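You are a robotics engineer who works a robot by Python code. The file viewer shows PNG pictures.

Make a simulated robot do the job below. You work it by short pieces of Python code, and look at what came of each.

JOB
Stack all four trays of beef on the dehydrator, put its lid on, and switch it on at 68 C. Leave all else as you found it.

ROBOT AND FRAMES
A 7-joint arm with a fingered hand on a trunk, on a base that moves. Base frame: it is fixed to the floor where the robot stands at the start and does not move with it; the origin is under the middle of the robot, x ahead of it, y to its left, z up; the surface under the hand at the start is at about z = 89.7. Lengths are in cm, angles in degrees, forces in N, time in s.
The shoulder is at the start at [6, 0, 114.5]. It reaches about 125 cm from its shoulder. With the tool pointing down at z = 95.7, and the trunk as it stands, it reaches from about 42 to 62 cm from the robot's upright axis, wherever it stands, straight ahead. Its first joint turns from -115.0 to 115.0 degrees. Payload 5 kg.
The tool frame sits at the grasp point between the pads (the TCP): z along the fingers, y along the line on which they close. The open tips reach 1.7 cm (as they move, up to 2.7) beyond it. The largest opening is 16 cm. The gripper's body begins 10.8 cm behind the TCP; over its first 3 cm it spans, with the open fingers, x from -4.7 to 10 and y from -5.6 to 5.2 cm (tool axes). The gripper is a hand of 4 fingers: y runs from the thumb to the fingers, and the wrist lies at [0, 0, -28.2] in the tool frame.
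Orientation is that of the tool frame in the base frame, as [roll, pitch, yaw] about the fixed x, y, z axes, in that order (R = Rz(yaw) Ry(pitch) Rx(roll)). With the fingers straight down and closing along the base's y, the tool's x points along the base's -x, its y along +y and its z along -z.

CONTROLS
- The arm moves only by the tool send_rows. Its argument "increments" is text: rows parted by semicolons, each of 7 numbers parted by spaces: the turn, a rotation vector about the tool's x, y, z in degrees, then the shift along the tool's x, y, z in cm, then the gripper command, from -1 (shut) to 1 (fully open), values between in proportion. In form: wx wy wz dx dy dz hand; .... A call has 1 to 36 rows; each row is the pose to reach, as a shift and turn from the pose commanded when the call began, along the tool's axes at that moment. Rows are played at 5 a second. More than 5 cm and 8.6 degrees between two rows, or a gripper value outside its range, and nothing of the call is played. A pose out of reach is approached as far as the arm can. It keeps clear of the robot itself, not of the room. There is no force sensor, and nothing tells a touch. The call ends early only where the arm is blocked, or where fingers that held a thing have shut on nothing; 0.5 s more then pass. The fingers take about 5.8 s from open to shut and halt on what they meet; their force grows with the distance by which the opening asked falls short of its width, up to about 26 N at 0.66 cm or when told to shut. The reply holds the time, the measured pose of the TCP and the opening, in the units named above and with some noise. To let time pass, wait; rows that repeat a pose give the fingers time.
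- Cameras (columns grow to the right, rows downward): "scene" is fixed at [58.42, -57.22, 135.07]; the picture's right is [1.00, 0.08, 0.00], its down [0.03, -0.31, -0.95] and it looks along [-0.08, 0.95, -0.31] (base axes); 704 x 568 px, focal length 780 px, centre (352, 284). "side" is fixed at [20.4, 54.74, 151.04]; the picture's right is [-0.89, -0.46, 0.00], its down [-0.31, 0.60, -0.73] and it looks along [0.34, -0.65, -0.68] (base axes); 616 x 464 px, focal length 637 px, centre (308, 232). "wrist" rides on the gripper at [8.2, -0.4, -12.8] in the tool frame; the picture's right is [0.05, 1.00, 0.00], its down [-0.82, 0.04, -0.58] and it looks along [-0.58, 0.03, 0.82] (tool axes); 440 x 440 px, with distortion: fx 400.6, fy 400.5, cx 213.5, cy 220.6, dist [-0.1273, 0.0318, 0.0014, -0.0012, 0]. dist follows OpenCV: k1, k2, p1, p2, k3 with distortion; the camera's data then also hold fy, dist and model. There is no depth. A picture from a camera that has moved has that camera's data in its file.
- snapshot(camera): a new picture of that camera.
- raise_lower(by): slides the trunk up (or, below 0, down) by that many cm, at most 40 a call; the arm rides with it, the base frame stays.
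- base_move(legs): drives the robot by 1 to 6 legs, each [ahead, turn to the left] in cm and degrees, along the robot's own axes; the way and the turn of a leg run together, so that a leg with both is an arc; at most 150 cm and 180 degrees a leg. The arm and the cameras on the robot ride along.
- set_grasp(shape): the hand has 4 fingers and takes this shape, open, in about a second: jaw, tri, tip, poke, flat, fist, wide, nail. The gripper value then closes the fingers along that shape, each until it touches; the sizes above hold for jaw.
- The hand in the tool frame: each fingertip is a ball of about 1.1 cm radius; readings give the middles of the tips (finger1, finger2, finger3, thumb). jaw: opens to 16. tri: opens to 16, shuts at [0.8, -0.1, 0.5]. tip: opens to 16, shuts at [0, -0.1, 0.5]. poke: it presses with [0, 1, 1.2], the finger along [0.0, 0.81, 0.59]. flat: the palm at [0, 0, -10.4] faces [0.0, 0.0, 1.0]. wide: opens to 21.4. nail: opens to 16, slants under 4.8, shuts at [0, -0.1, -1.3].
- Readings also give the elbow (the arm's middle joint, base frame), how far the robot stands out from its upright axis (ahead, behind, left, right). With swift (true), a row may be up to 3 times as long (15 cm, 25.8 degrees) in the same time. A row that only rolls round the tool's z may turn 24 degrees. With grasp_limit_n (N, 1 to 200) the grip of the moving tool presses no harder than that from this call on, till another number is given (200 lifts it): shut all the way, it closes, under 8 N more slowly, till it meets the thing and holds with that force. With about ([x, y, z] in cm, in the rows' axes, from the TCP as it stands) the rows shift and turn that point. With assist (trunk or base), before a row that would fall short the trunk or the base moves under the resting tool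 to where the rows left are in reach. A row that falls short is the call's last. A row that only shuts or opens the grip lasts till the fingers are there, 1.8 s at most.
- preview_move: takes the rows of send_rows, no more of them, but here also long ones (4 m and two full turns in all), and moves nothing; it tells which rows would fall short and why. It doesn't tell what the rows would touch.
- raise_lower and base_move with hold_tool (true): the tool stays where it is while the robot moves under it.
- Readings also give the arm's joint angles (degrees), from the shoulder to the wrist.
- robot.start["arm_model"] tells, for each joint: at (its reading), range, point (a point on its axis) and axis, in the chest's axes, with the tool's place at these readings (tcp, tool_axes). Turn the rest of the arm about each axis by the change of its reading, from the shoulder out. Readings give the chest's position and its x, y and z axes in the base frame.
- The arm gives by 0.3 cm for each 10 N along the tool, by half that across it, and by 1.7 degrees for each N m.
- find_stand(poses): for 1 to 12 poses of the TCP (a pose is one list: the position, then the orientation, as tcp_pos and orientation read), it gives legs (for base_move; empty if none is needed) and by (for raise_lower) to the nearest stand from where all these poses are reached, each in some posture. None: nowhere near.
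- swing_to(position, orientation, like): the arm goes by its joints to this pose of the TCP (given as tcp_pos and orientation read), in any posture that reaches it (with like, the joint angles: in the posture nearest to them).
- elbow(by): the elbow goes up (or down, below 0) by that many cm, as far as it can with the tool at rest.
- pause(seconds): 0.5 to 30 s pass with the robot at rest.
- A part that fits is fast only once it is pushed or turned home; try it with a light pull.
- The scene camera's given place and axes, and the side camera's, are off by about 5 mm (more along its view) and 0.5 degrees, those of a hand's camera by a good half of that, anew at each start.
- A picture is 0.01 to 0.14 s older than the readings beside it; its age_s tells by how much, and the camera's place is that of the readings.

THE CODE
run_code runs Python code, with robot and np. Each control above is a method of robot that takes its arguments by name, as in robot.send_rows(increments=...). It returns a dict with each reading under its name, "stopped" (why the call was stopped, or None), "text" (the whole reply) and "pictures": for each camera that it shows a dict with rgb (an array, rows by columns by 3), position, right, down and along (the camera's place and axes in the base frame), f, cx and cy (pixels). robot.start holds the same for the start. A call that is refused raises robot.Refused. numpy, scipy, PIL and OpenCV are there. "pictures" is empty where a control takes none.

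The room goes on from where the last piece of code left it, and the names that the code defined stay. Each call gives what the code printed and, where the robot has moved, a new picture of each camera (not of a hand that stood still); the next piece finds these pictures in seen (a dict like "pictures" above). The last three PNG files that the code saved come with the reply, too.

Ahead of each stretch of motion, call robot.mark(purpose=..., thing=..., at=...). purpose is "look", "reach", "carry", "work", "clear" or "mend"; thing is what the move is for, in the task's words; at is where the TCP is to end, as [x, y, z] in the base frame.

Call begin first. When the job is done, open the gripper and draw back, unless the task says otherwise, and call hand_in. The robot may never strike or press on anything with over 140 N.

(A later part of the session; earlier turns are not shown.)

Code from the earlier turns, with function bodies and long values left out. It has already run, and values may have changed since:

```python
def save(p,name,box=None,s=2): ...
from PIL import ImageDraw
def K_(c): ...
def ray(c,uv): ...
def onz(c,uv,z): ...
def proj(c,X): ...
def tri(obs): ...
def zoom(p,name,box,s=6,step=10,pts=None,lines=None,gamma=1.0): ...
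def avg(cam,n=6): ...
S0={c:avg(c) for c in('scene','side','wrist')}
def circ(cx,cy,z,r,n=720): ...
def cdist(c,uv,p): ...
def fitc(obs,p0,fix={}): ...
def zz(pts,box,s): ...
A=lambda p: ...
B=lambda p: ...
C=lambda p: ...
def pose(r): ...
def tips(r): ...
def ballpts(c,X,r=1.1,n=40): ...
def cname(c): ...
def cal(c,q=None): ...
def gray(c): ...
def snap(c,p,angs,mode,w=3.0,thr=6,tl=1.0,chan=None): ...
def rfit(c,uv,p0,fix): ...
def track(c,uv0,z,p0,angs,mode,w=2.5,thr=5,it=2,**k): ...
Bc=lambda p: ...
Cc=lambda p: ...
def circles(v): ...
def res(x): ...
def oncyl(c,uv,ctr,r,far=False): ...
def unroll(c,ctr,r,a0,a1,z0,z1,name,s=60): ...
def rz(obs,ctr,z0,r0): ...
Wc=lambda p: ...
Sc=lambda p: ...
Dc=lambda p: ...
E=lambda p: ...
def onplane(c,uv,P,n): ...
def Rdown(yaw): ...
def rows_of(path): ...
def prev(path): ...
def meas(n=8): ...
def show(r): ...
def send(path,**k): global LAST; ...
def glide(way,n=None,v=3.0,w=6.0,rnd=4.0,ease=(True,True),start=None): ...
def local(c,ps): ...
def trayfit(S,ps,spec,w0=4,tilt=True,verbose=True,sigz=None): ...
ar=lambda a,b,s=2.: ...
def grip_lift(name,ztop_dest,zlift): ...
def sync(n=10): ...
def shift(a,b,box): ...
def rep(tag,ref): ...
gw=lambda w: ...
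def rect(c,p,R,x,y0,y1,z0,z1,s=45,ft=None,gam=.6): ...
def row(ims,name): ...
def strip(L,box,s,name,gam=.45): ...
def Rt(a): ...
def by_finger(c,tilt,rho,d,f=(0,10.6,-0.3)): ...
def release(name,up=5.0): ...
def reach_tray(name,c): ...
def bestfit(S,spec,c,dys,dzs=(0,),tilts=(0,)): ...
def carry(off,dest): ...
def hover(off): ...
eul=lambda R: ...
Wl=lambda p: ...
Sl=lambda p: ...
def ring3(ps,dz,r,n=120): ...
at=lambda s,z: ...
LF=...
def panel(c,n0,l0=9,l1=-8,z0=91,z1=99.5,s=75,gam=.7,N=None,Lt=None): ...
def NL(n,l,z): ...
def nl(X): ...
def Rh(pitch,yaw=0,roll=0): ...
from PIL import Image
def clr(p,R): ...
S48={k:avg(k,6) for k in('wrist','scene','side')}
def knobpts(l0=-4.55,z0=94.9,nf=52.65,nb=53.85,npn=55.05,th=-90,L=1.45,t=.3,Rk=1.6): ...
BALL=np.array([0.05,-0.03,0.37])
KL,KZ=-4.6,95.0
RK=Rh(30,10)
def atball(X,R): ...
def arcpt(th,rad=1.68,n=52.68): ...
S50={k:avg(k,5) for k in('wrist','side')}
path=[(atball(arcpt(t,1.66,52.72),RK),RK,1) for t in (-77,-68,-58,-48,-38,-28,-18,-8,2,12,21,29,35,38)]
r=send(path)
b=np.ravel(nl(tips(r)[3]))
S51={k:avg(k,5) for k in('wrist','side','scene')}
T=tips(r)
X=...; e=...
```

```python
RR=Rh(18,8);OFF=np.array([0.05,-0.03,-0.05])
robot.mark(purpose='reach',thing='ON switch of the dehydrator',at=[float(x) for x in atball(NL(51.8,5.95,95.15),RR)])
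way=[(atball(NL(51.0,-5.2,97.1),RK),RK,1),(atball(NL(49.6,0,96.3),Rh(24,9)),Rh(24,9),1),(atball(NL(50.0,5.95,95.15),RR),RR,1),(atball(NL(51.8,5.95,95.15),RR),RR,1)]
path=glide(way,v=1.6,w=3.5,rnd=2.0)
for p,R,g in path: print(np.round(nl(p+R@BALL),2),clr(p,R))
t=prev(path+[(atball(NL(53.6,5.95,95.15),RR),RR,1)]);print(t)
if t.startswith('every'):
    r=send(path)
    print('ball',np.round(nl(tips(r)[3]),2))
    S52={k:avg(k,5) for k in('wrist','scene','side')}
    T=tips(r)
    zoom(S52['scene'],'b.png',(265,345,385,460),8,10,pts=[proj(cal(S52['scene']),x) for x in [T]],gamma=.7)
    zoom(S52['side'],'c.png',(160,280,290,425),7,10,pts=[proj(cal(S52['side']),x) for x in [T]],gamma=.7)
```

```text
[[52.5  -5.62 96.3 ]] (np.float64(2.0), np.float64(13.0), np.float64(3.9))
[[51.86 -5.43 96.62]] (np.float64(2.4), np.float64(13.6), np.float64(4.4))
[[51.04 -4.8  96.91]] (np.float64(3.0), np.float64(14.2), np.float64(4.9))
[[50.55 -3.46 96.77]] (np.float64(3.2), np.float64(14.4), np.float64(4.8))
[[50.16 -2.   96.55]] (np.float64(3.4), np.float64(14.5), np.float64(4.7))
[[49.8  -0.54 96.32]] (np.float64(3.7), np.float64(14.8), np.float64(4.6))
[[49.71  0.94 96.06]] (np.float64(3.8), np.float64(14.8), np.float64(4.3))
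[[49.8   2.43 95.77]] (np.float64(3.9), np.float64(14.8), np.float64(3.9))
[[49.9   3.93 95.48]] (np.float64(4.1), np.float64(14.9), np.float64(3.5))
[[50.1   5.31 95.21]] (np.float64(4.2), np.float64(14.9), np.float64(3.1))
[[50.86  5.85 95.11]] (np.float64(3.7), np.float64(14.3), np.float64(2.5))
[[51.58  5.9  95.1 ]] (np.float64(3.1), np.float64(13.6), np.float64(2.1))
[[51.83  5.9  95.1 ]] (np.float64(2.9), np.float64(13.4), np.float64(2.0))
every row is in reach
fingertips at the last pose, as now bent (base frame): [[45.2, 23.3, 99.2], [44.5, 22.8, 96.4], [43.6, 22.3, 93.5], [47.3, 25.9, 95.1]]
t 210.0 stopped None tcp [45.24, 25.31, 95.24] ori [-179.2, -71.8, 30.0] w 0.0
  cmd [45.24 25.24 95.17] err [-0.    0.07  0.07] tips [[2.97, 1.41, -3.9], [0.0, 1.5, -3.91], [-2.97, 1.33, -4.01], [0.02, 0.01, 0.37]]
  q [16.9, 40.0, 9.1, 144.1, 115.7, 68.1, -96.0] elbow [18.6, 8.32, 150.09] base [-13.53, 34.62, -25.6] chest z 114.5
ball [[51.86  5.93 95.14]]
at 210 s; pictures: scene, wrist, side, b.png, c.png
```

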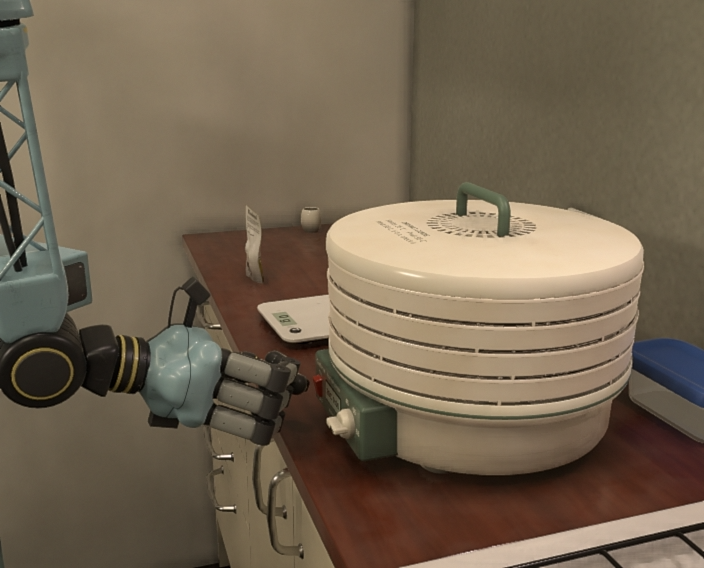

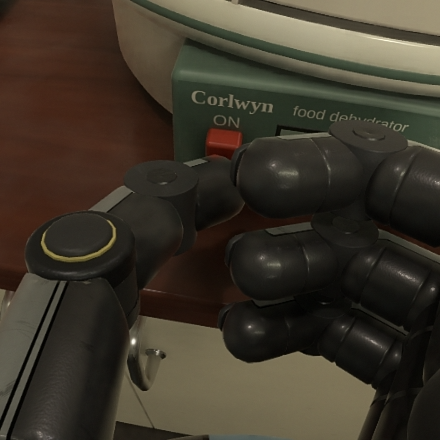

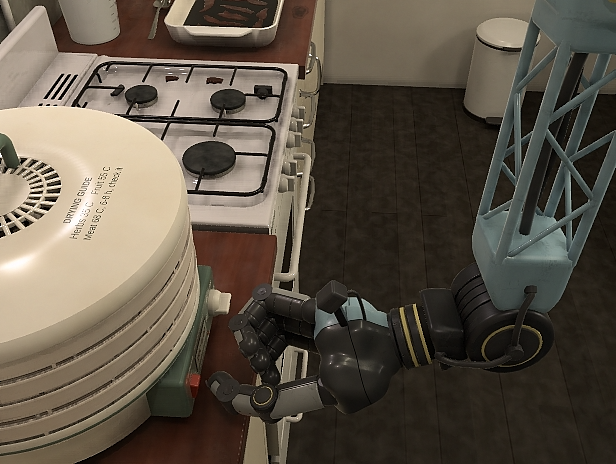

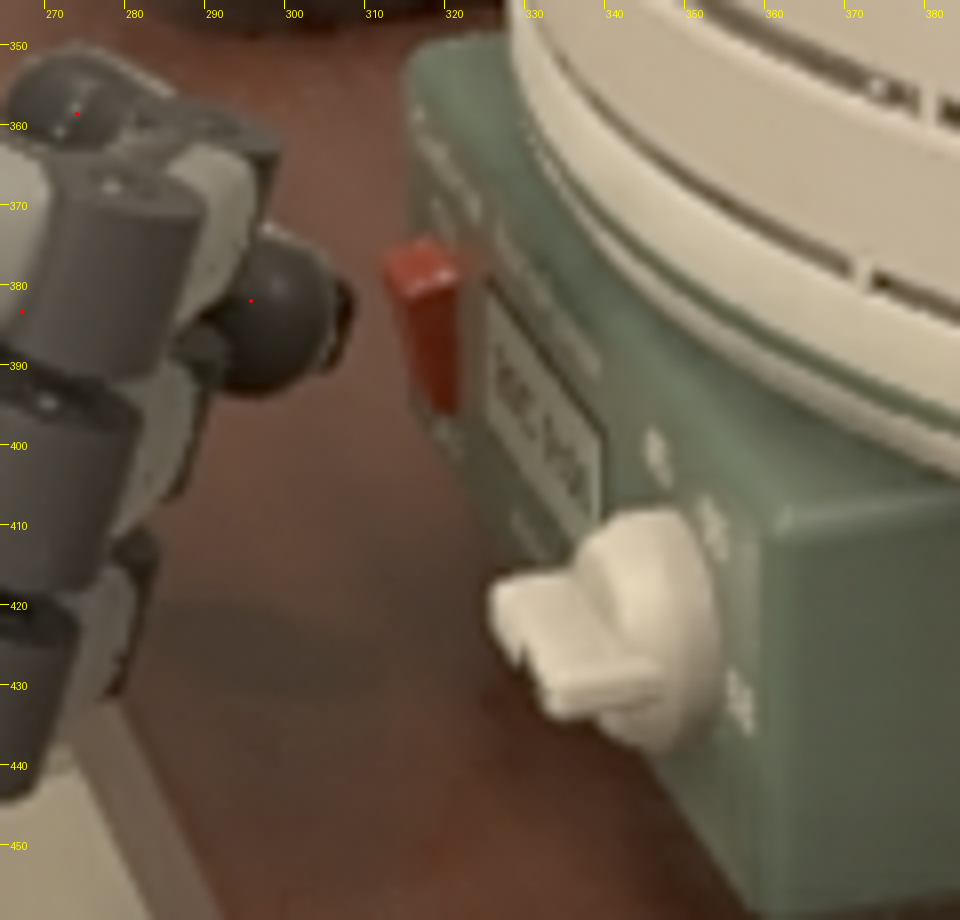

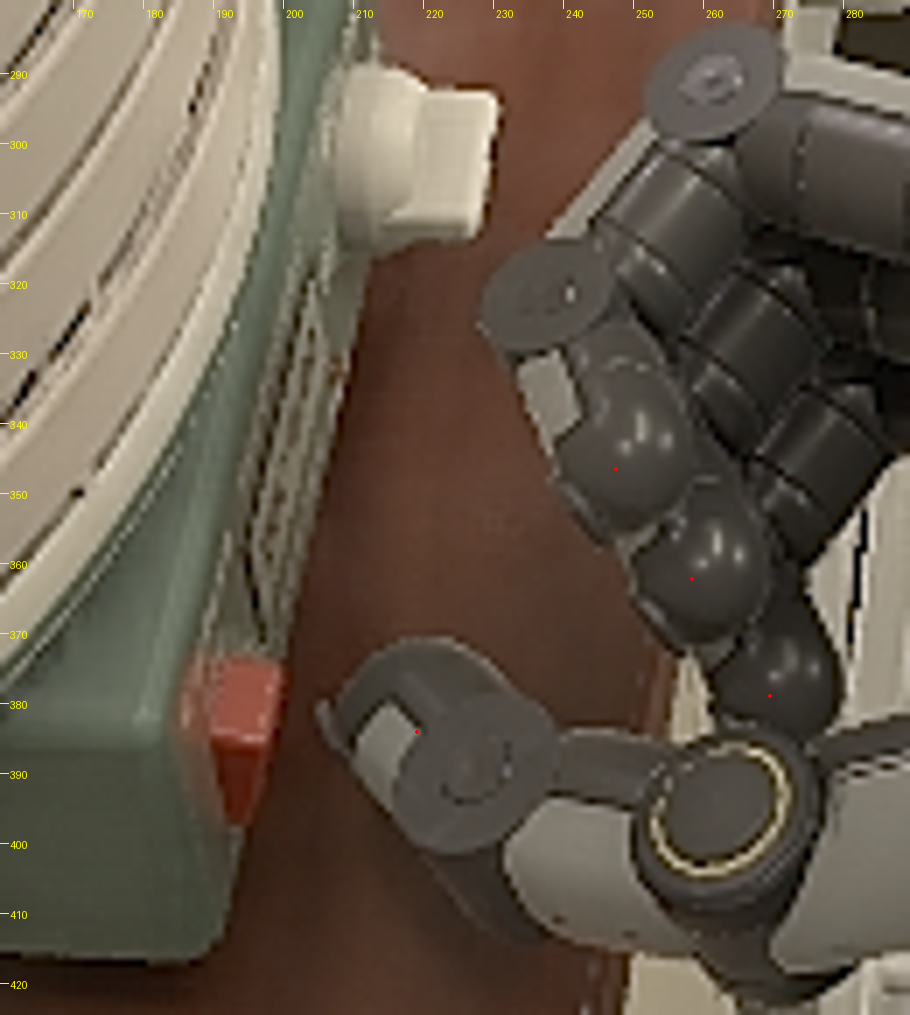

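```python
robot.mark(purpose='work',thing='ON switch of the dehydrator, press',at=[float(x) for x in atball(NL(53.25,5.95,95.2),RR)])
path=[(atball(NL(n,5.95,95.2),RR),RR,1) for n in (52.0,52.3,52.6,52.85,53.05,53.2,53.25)]
r=send(path)
print('ball',np.round(nl(tips(r)[3]),2))
S53={k:avg(k,5) for k in('wrist','scene','side')}
T=tips(r)
zoom(S53['scene'],'b.png',(265,345,385,460),8,10,pts=[proj(cal(S53['scene']),x) for x in [T]],gamma=.7)
zoom(S53['side'],'c.png',(160,280,290,425),7,10,pts=[proj(cal(S53['side']),x) for x in [T]],gamma=.7)
print('handle scene',shift(S52['scene'],S53['scene'],(420,180,540,245)))
```

```text
t 211.5 stopped None tcp [46.13, 25.85, 95.2] ori [-178.9, -71.9, 29.9] w 0.0
  cmd [46.58 25.8  95.22] err [-0.45  0.05 -0.02] tips [[2.97, 1.41, -3.9], [0.0, 1.5, -3.91], [-2.97, 1.33, -4.01], [0.03, 0.11, 0.3]]
  q [15.9, 40.0, 9.7, 143.4, 117.0, 67.5, -95.5] elbow [18.79, 8.91, 150.01] base [-13.53, 34.62, -25.6] chest z 114.49
ball [[52.84  5.98 95.13]]
handle scene [0.029999999329447746, 0.0]
at 213 s; pictures: scene, wrist, side, b.png, c.png
```

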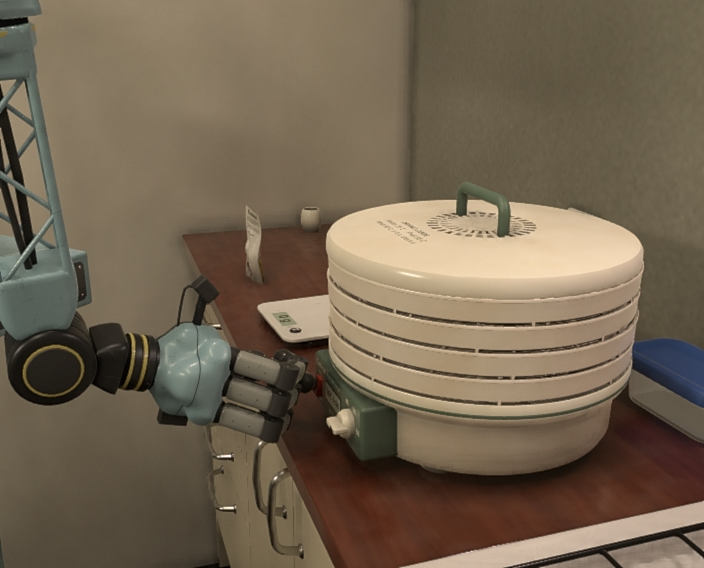

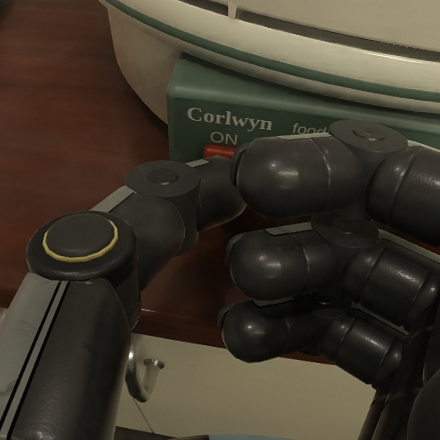

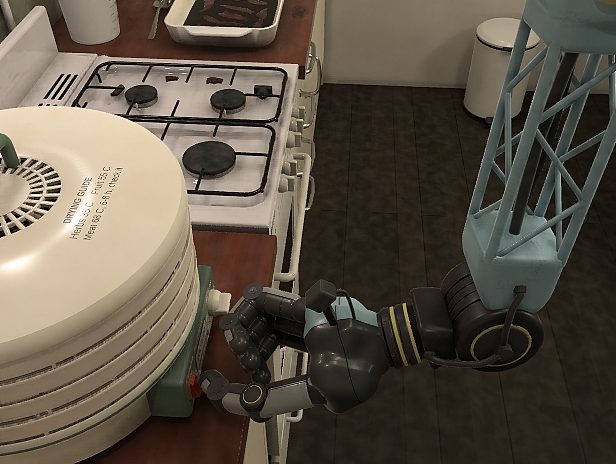

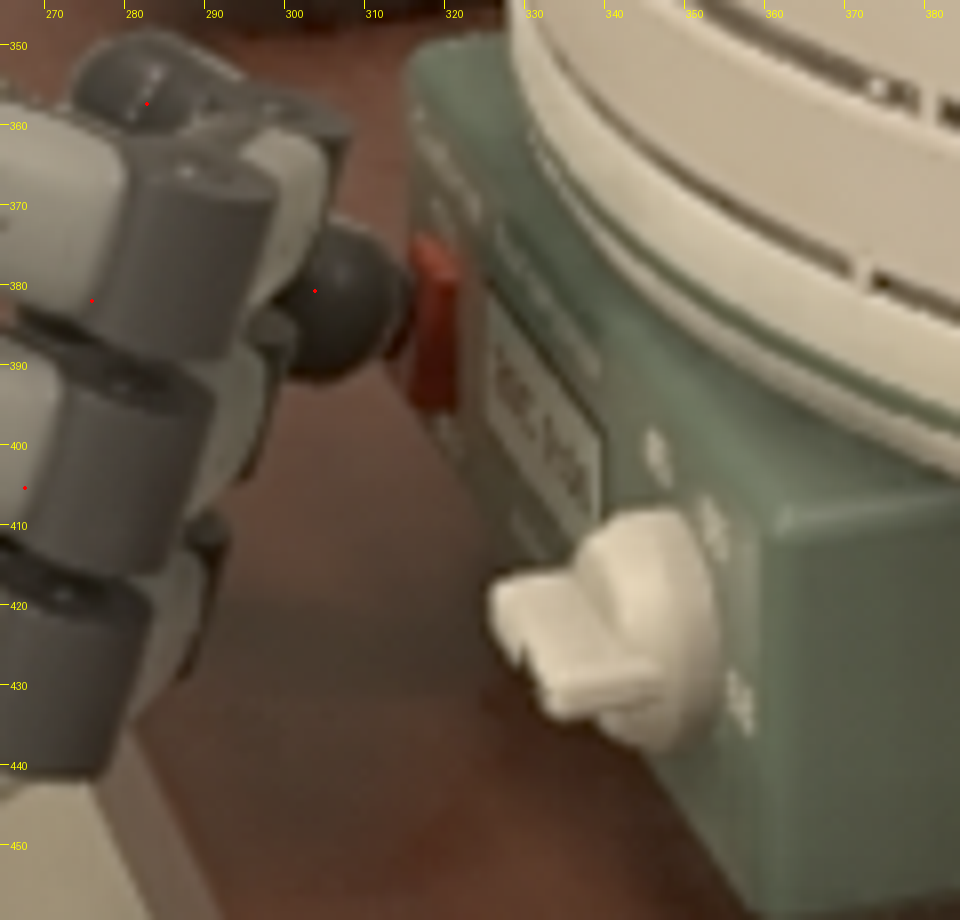

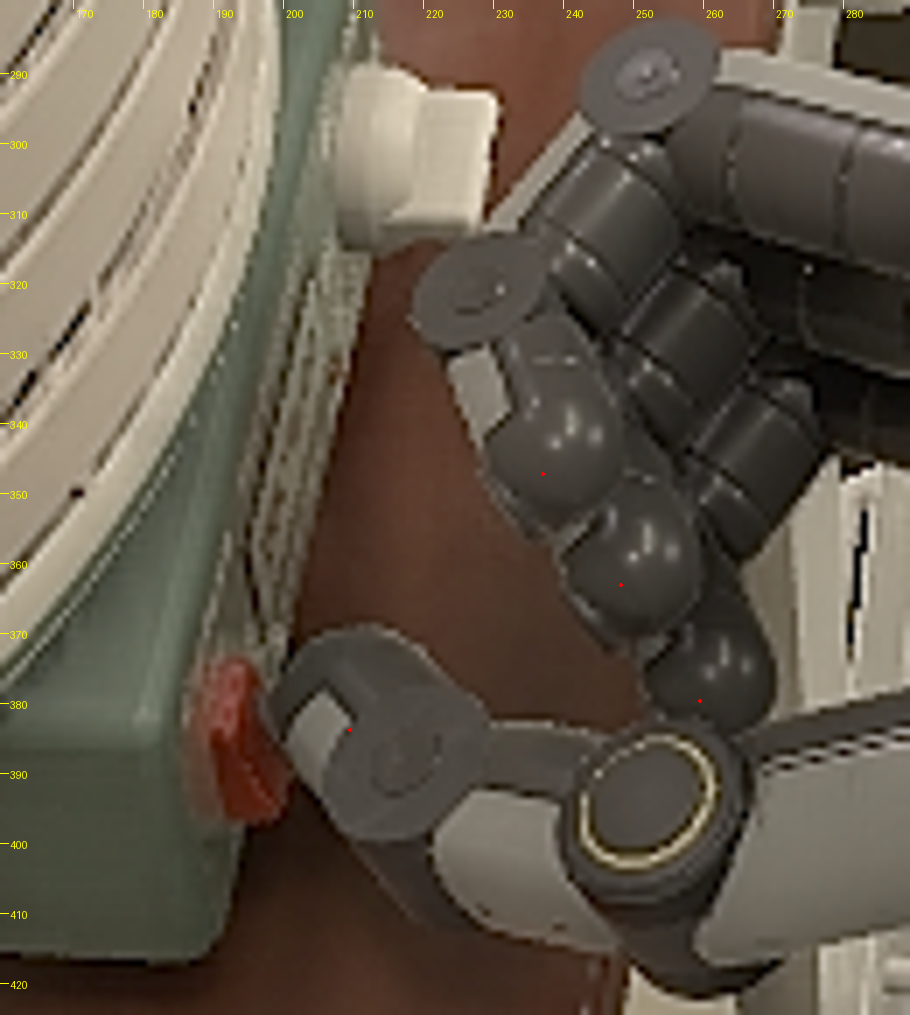

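```python
S54={k:avg(k,8) for k in('scene','side')}
def crop(c,box,s,g=.7):
    a=(255*(c['rgb']/255.)**g).astype(np.uint8);im=Image.fromarray(a).crop(box);return im.resize((im.width*s,im.height*s),Image.BICUBIC)
o=Image.new('RGB',(1200,1000))
for i,S in enumerate((S52,S54)):
    o.paste(crop(S['side'],(195,320,220,350),16),(0,i*500))
    o.paste(crop(S['side'],(183,370,208,400),16),(400,i*500))
    o.paste(crop(S['scene'],(305,370,330,400),16,.55),(800,i*500))
o.save('a.png')
```

```text
at 217 s; pictures: a.png
```

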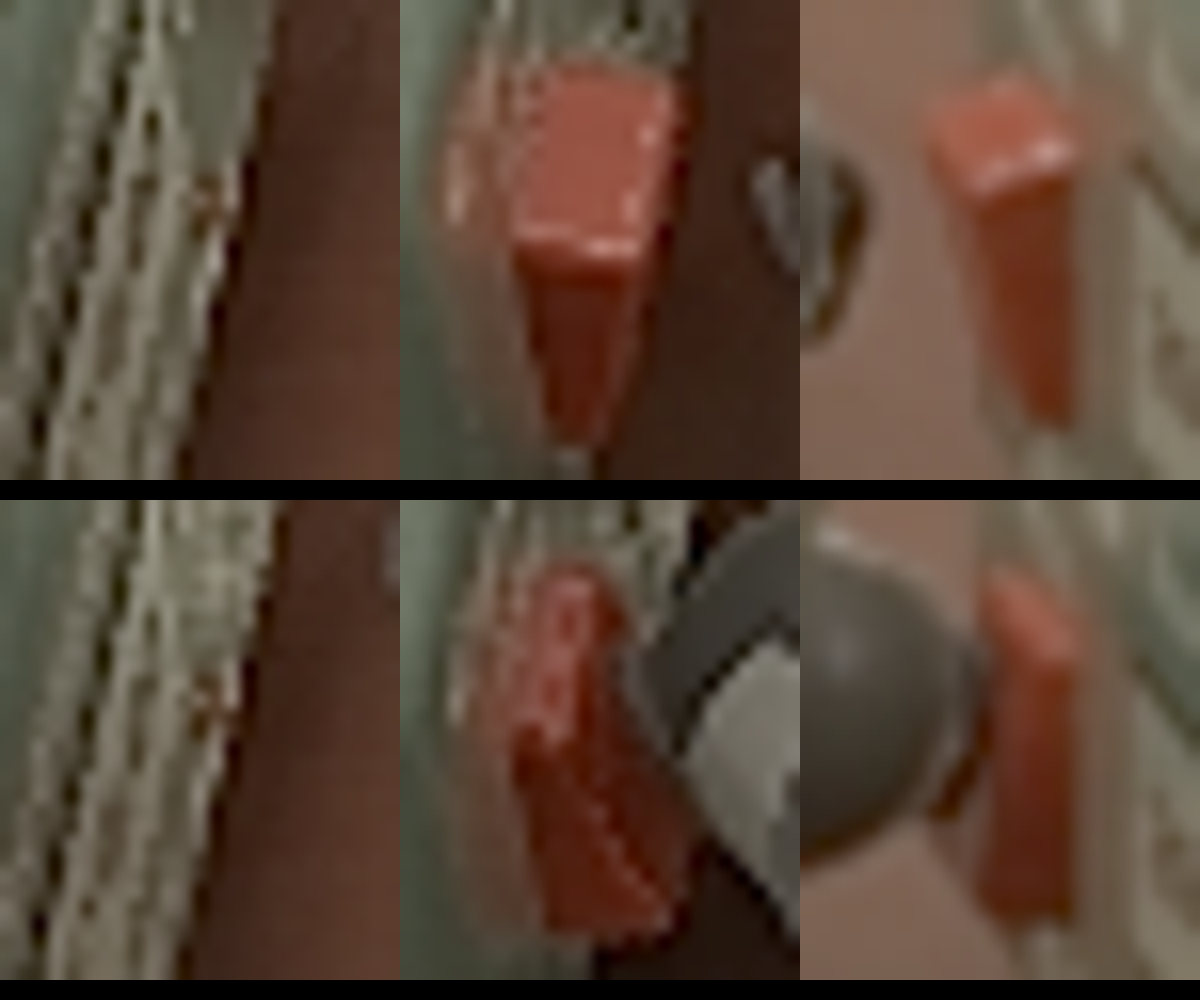

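```python
PB=NL(43.5,2.5,95.8)
robot.mark(purpose='clear',thing='ON switch of the dehydrator',at=[float(x) for x in PB])
way=[(NL(50,5.7,95.3),RR,1),(PB,Rh(11,4),1)]
path=glide(way,v=1.8,w=3.5,rnd=2.5)
t=prev(path);print(t)
if t.startswith('every'):
    r=send(path)
    S55={k:avg(k,5) for k in('wrist','scene','side')}
    zoom(S55['wrist'],'a.png',(0,0,440,200),3,20,gamma=.8)
```

```text
every row is in reach
fingertips at the last pose, as now bent (base frame): [[36.9, 16.4, 99.5], [36.4, 16.0, 96.5], [35.8, 15.8, 93.6], [39.5, 19.3, 95.7]]
t 218.8 stopped None tcp [39.09, 19.06, 95.94] ori [179.5, -79.2, 27.3] w 0.0
  cmd [39.17 19.09 95.8 ] err [-0.08 -0.03  0.14] tips [[2.97, 1.41, -3.9], [0.0, 1.5, -3.91], [-2.97, 1.33, -4.01], [0.12, -0.12, 0.37]]
  q [26.7, 44.2, 4.1, 146.2, 106.1, 78.9, -101.1] elbow [15.42, 2.14, 147.11] base [-13.53, 34.62, -25.6] chest z 114.5
at 220 s; pictures: scene, wrist, side, a.png
```

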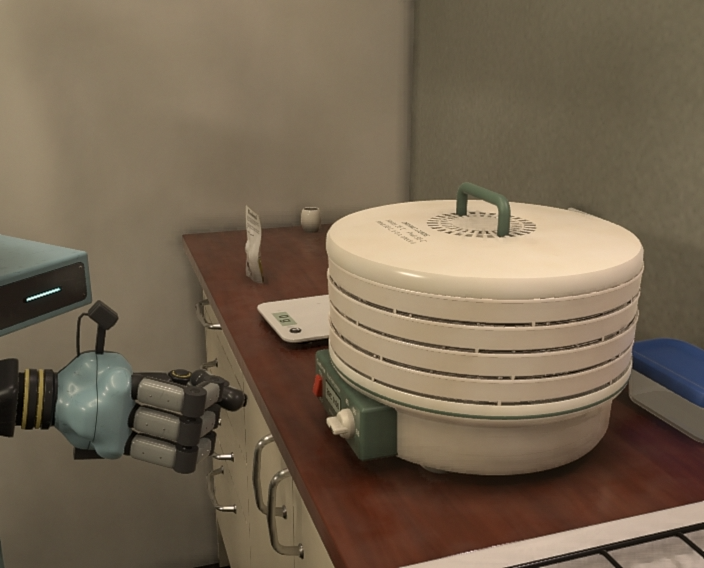

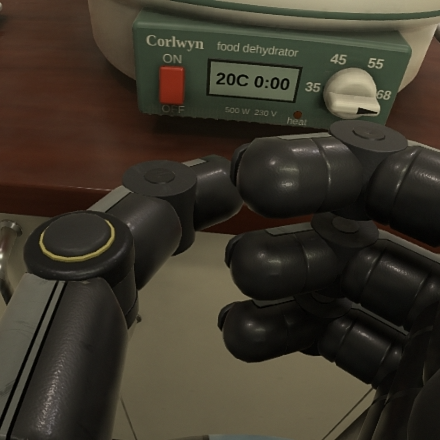

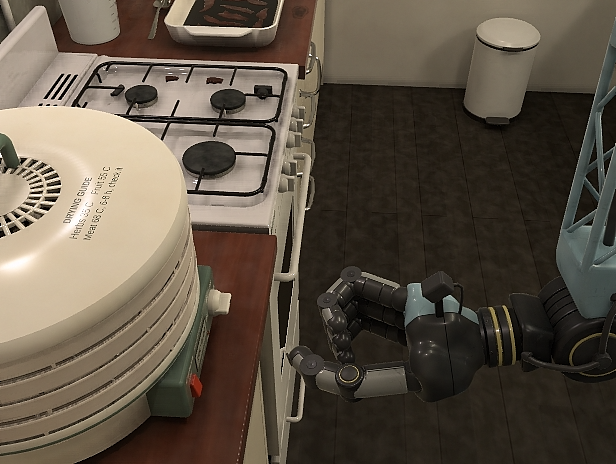

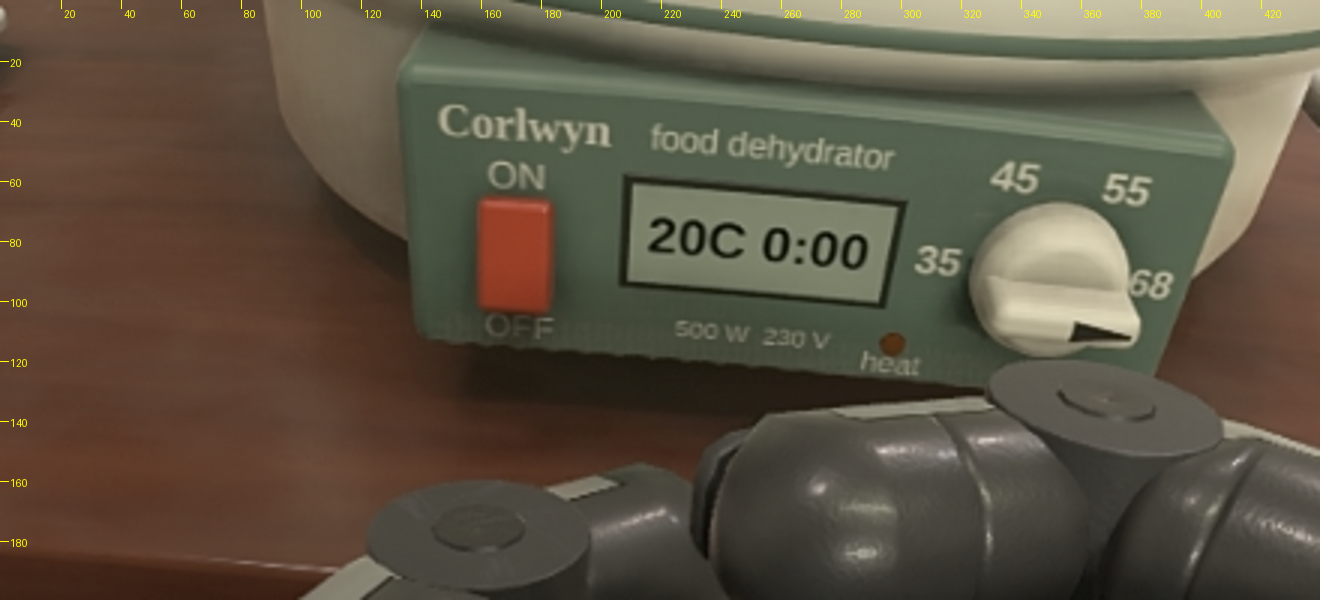

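```python
r=robot.pause(seconds=20)
W=avg('wrist',5);zoom(W,'a.png',(120,0,440,150),4,20,gamma=.8)
print(W['rgb'][112:116,295:299].mean((0,1)),S55['wrist']['rgb'][112:116,295:299].mean((0,1)),S48['wrist']['rgb'][92:95,217:221].mean((0,1)))
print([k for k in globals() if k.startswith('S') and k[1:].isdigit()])
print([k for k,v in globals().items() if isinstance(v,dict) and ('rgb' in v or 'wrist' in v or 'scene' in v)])
```

```text
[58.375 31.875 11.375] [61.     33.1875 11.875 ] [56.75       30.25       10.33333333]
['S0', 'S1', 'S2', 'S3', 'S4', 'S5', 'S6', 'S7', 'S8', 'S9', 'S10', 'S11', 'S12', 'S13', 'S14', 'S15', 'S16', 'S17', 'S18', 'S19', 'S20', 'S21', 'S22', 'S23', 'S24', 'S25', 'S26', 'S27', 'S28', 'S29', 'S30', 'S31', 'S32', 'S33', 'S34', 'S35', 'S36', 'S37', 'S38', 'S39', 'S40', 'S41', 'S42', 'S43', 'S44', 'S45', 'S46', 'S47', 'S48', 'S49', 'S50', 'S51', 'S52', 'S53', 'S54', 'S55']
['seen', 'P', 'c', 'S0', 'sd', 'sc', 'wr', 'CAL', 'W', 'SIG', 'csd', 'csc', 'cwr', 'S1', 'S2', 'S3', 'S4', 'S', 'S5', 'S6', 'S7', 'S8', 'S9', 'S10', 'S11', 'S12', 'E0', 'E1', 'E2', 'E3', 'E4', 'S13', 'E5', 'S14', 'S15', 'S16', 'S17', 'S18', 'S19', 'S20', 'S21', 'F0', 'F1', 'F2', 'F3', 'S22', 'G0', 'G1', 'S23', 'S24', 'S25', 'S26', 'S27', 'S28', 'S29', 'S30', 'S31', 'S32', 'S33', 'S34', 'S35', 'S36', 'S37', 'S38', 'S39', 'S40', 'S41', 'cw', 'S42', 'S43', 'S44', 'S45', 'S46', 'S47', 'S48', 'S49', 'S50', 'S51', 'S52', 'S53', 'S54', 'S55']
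at 243 s; pictures: scene, wrist, side, a.png
```

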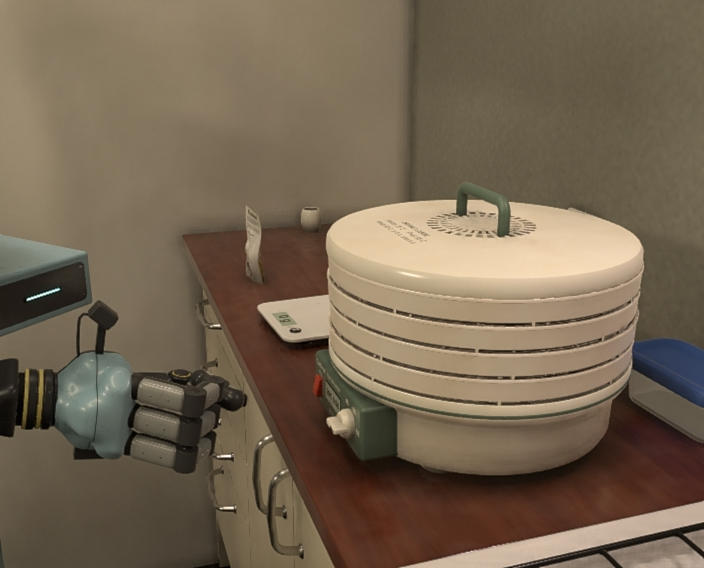

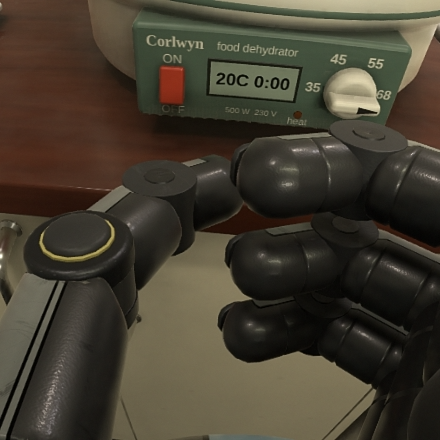

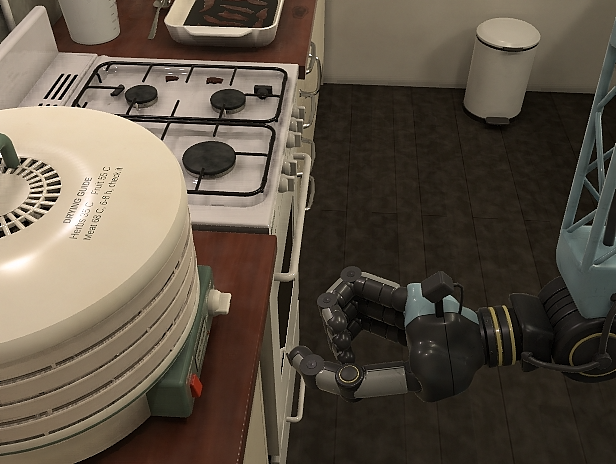

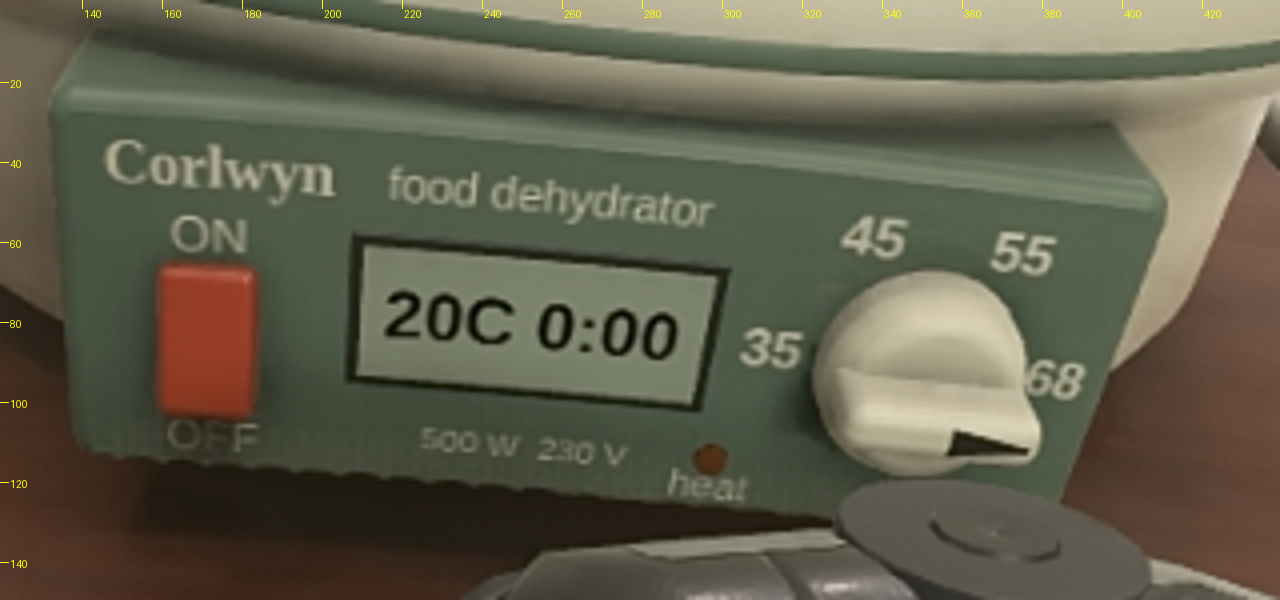

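```python
Image.fromarray(S0['scene']['rgb']).resize((1408,1136),Image.BICUBIC).save('a.png')
L=[]
for i in range(56):
    S=globals()['S%d'%i]
    if 'wrist' in S: L.append((i,S['wrist']['rgb']))
print(len(L))
o=Image.new('RGB',(8*220,((len(L)+7)//8)*220))
for j,(i,a) in enumerate(L):
    im=Image.fromarray(a).resize((220,220));ImageDraw.Draw(im).text((3,3),str(i),fill=(255,255,0));o.paste(im,((j%8)*220,(j//8)*220))
o.save('b.png')
zoom(S0['scene'],'c.png',(520,180,704,400),5,20,gamma=.7)
```

```text
55
at 243 s; pictures: a.png, b.png, c.png
```

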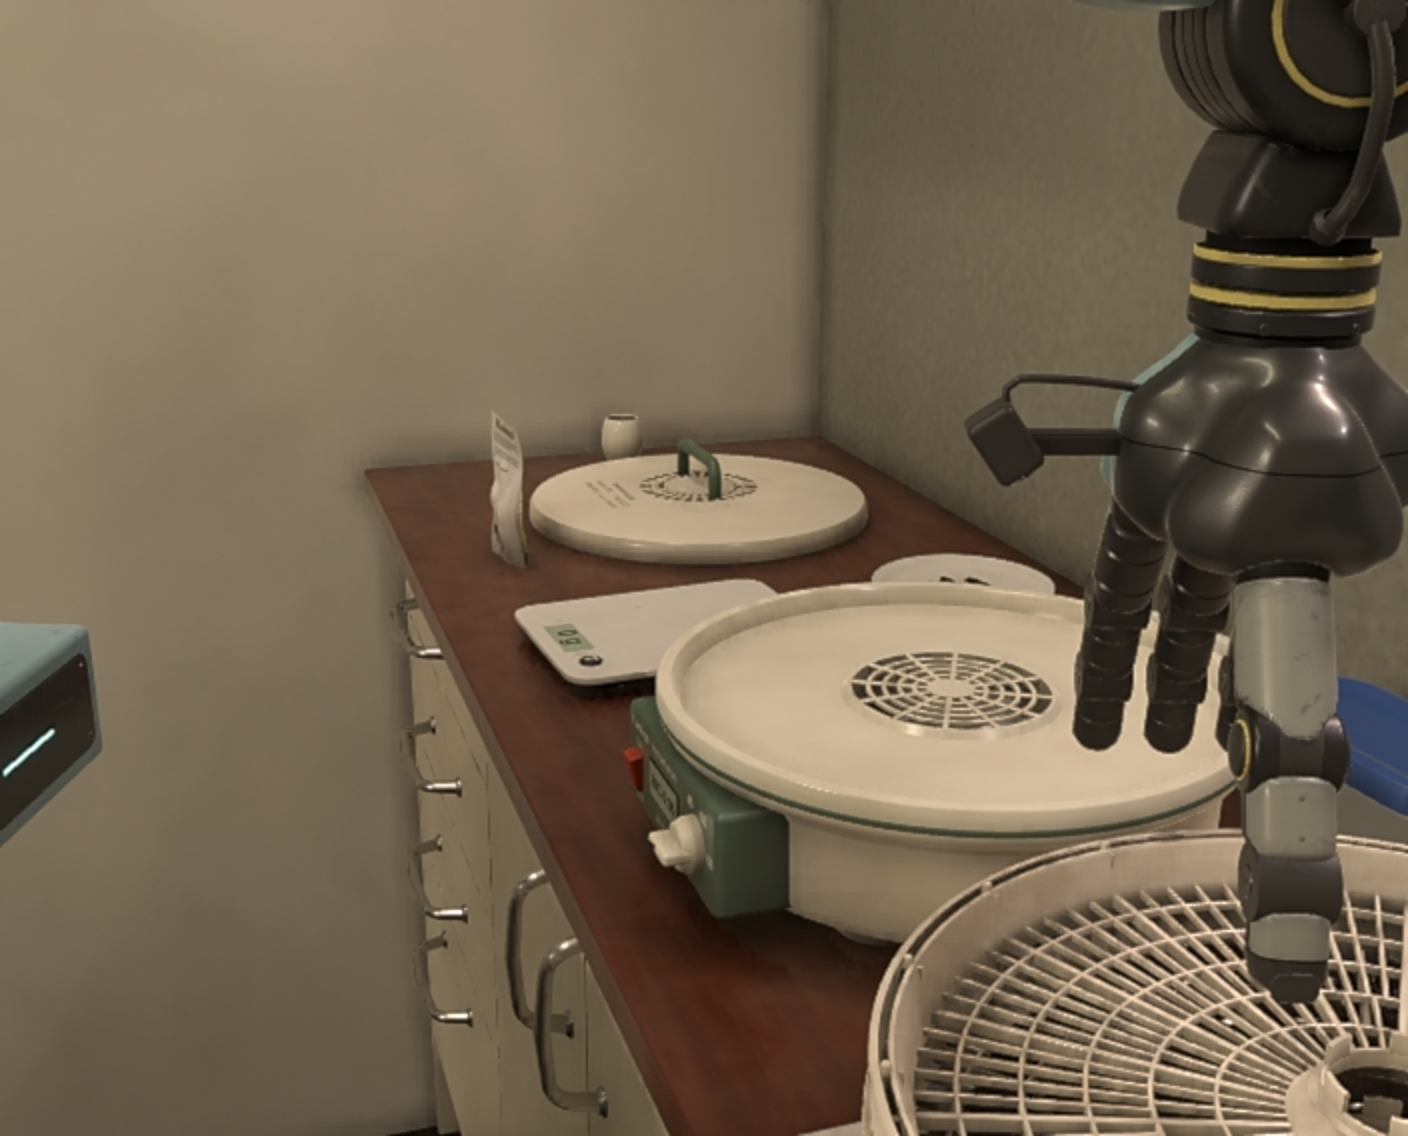

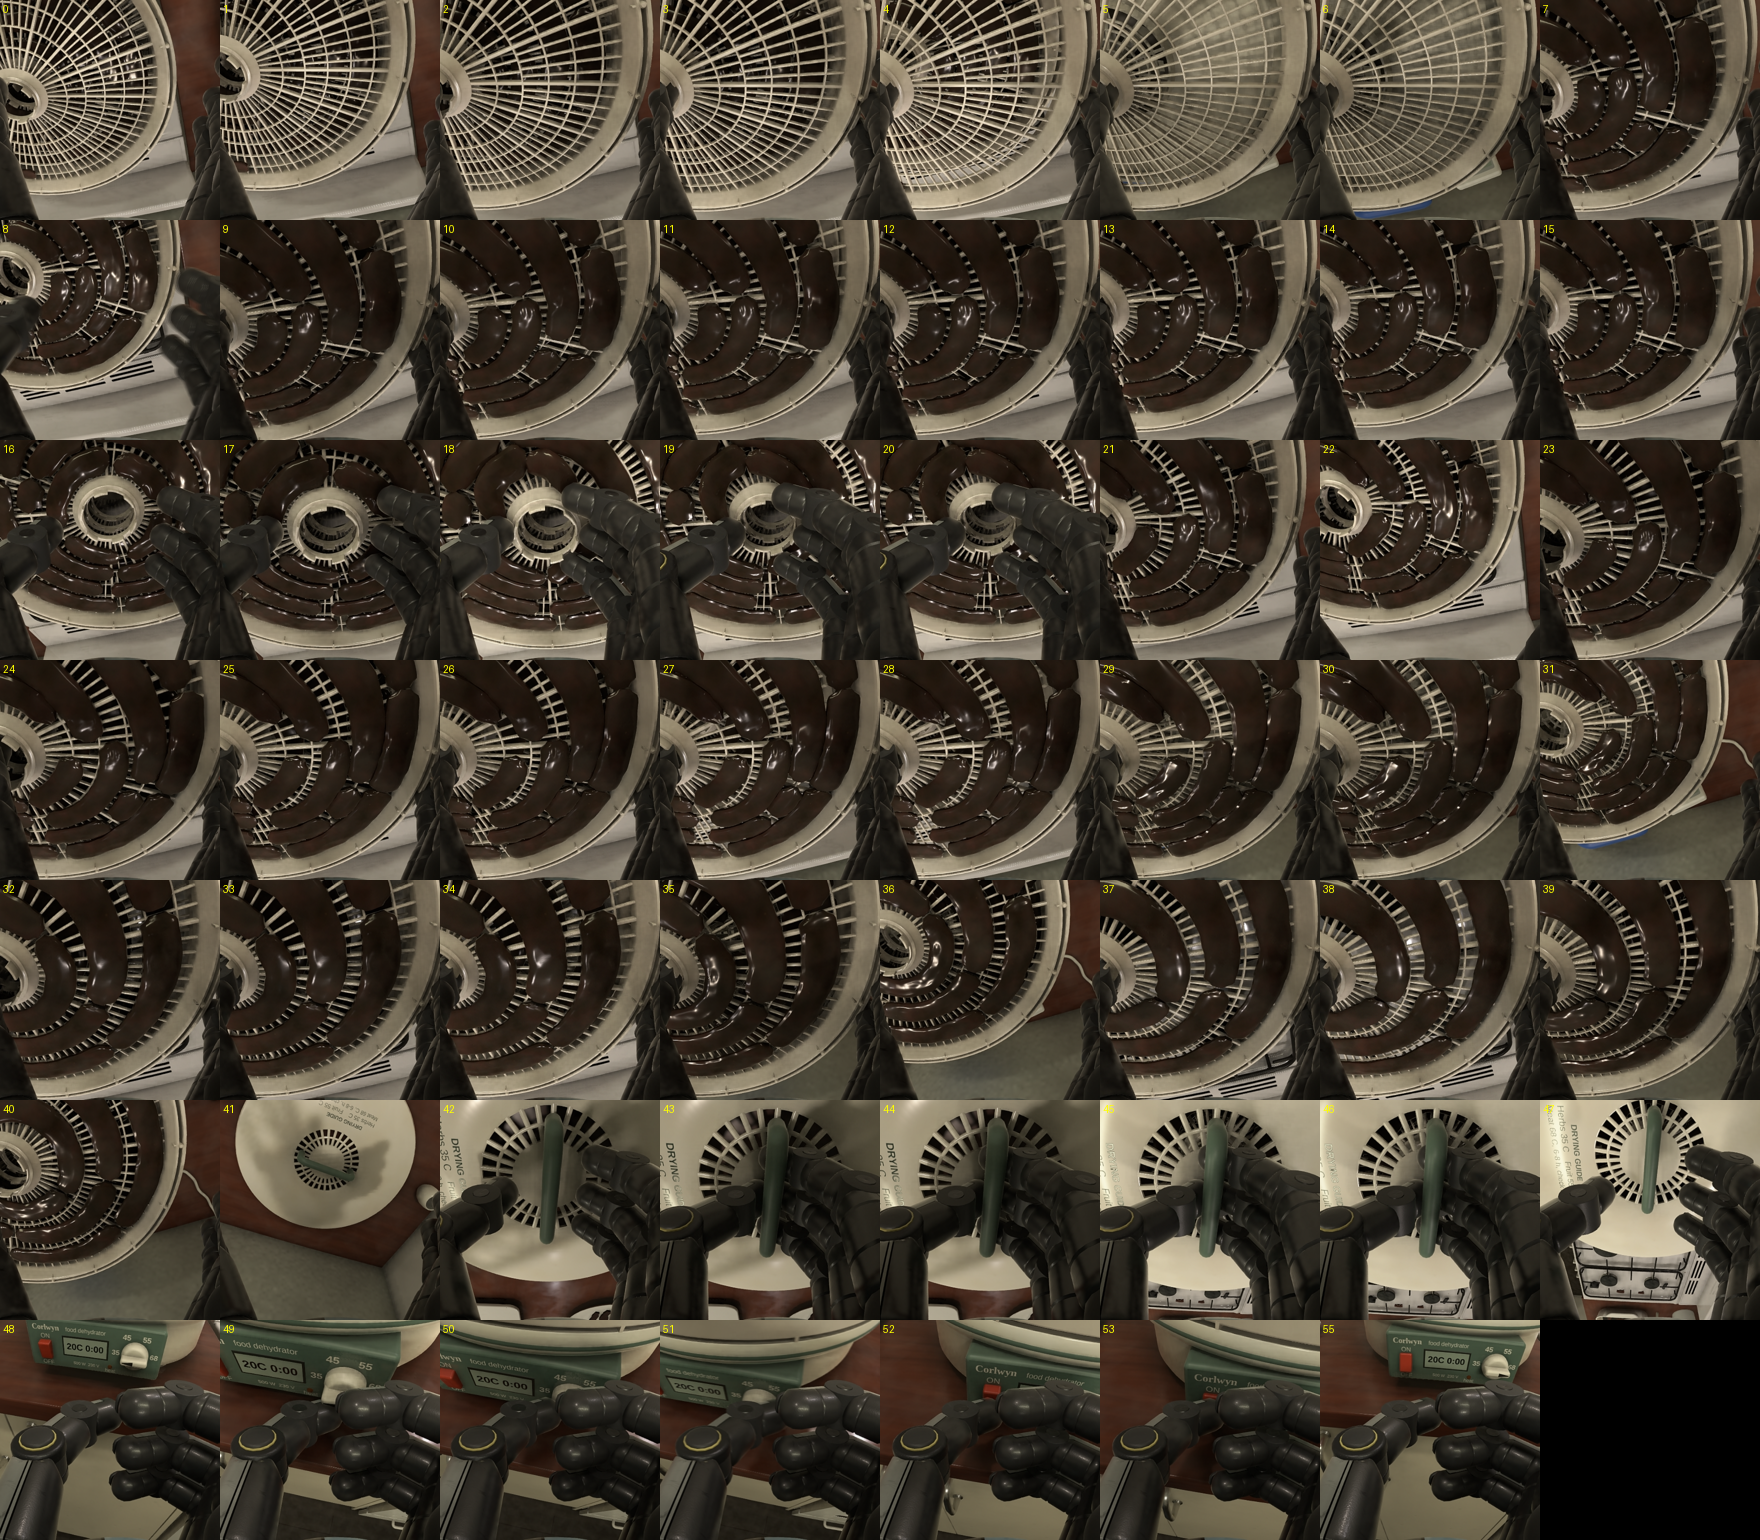

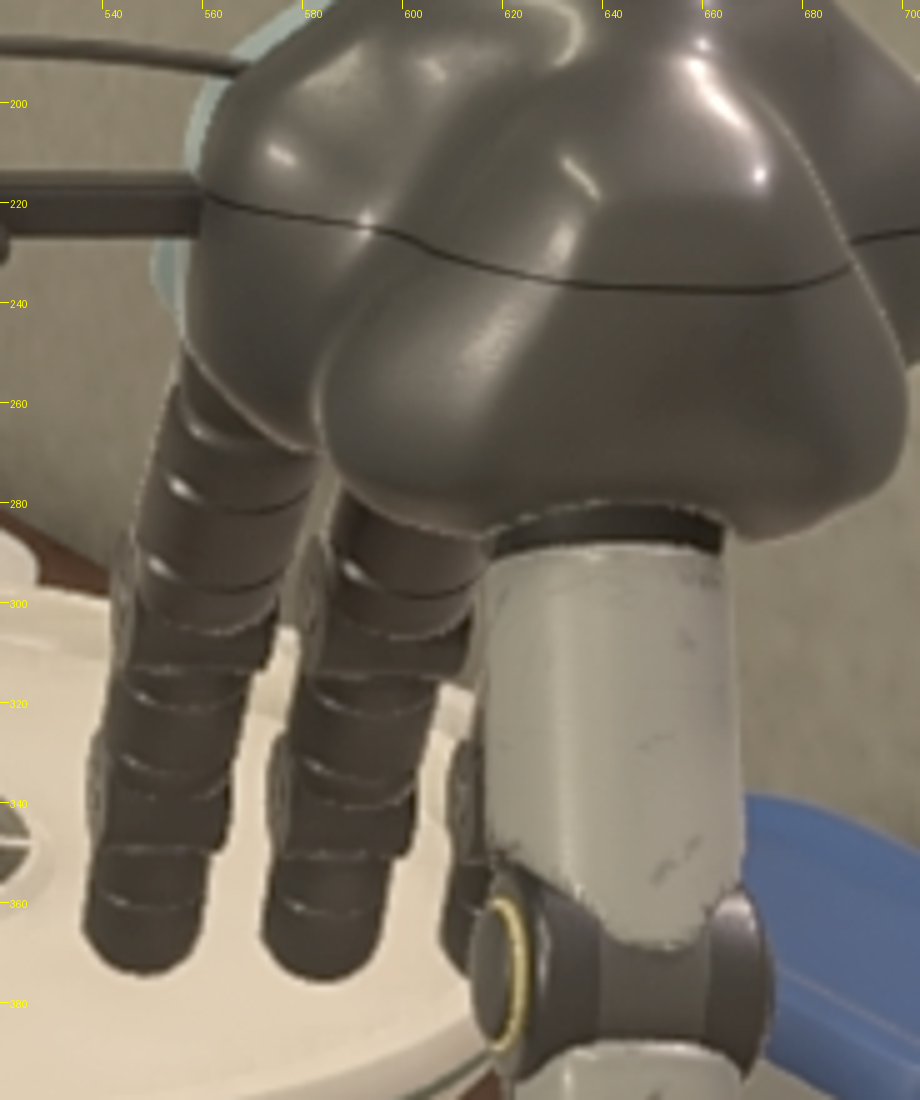

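```python
o=Image.new('RGB',(616*3,464*2))
for j,i in enumerate((0,4,6,7,32,37)):
    S=globals()['S%d'%i]
    if 'side' in S:
        im=Image.fromarray(S['side']['rgb']);ImageDraw.Draw(im).text((3,3),str(i),fill=(255,255,0));o.paste(im,((j%3)*616,(j//3)*464))
o.save('a.png')
L=[(i,globals()['S%d'%i]['scene']['rgb']) for i in range(48) if 'scene' in globals()['S%d'%i]]
o=Image.new('RGB',(8*220,((len(L)+7)//8)*220))
for j,(i,a) in enumerate(L):
    im=Image.fromarray(a).crop((484,160,704,380));ImageDraw.Draw(im).text((3,3),str(i),fill=(255,255,0));o.paste(im,((j%8)*220,(j//8)*220))
o.save('b.png')
```

```text
at 243 s; pictures: a.png, b.png
```

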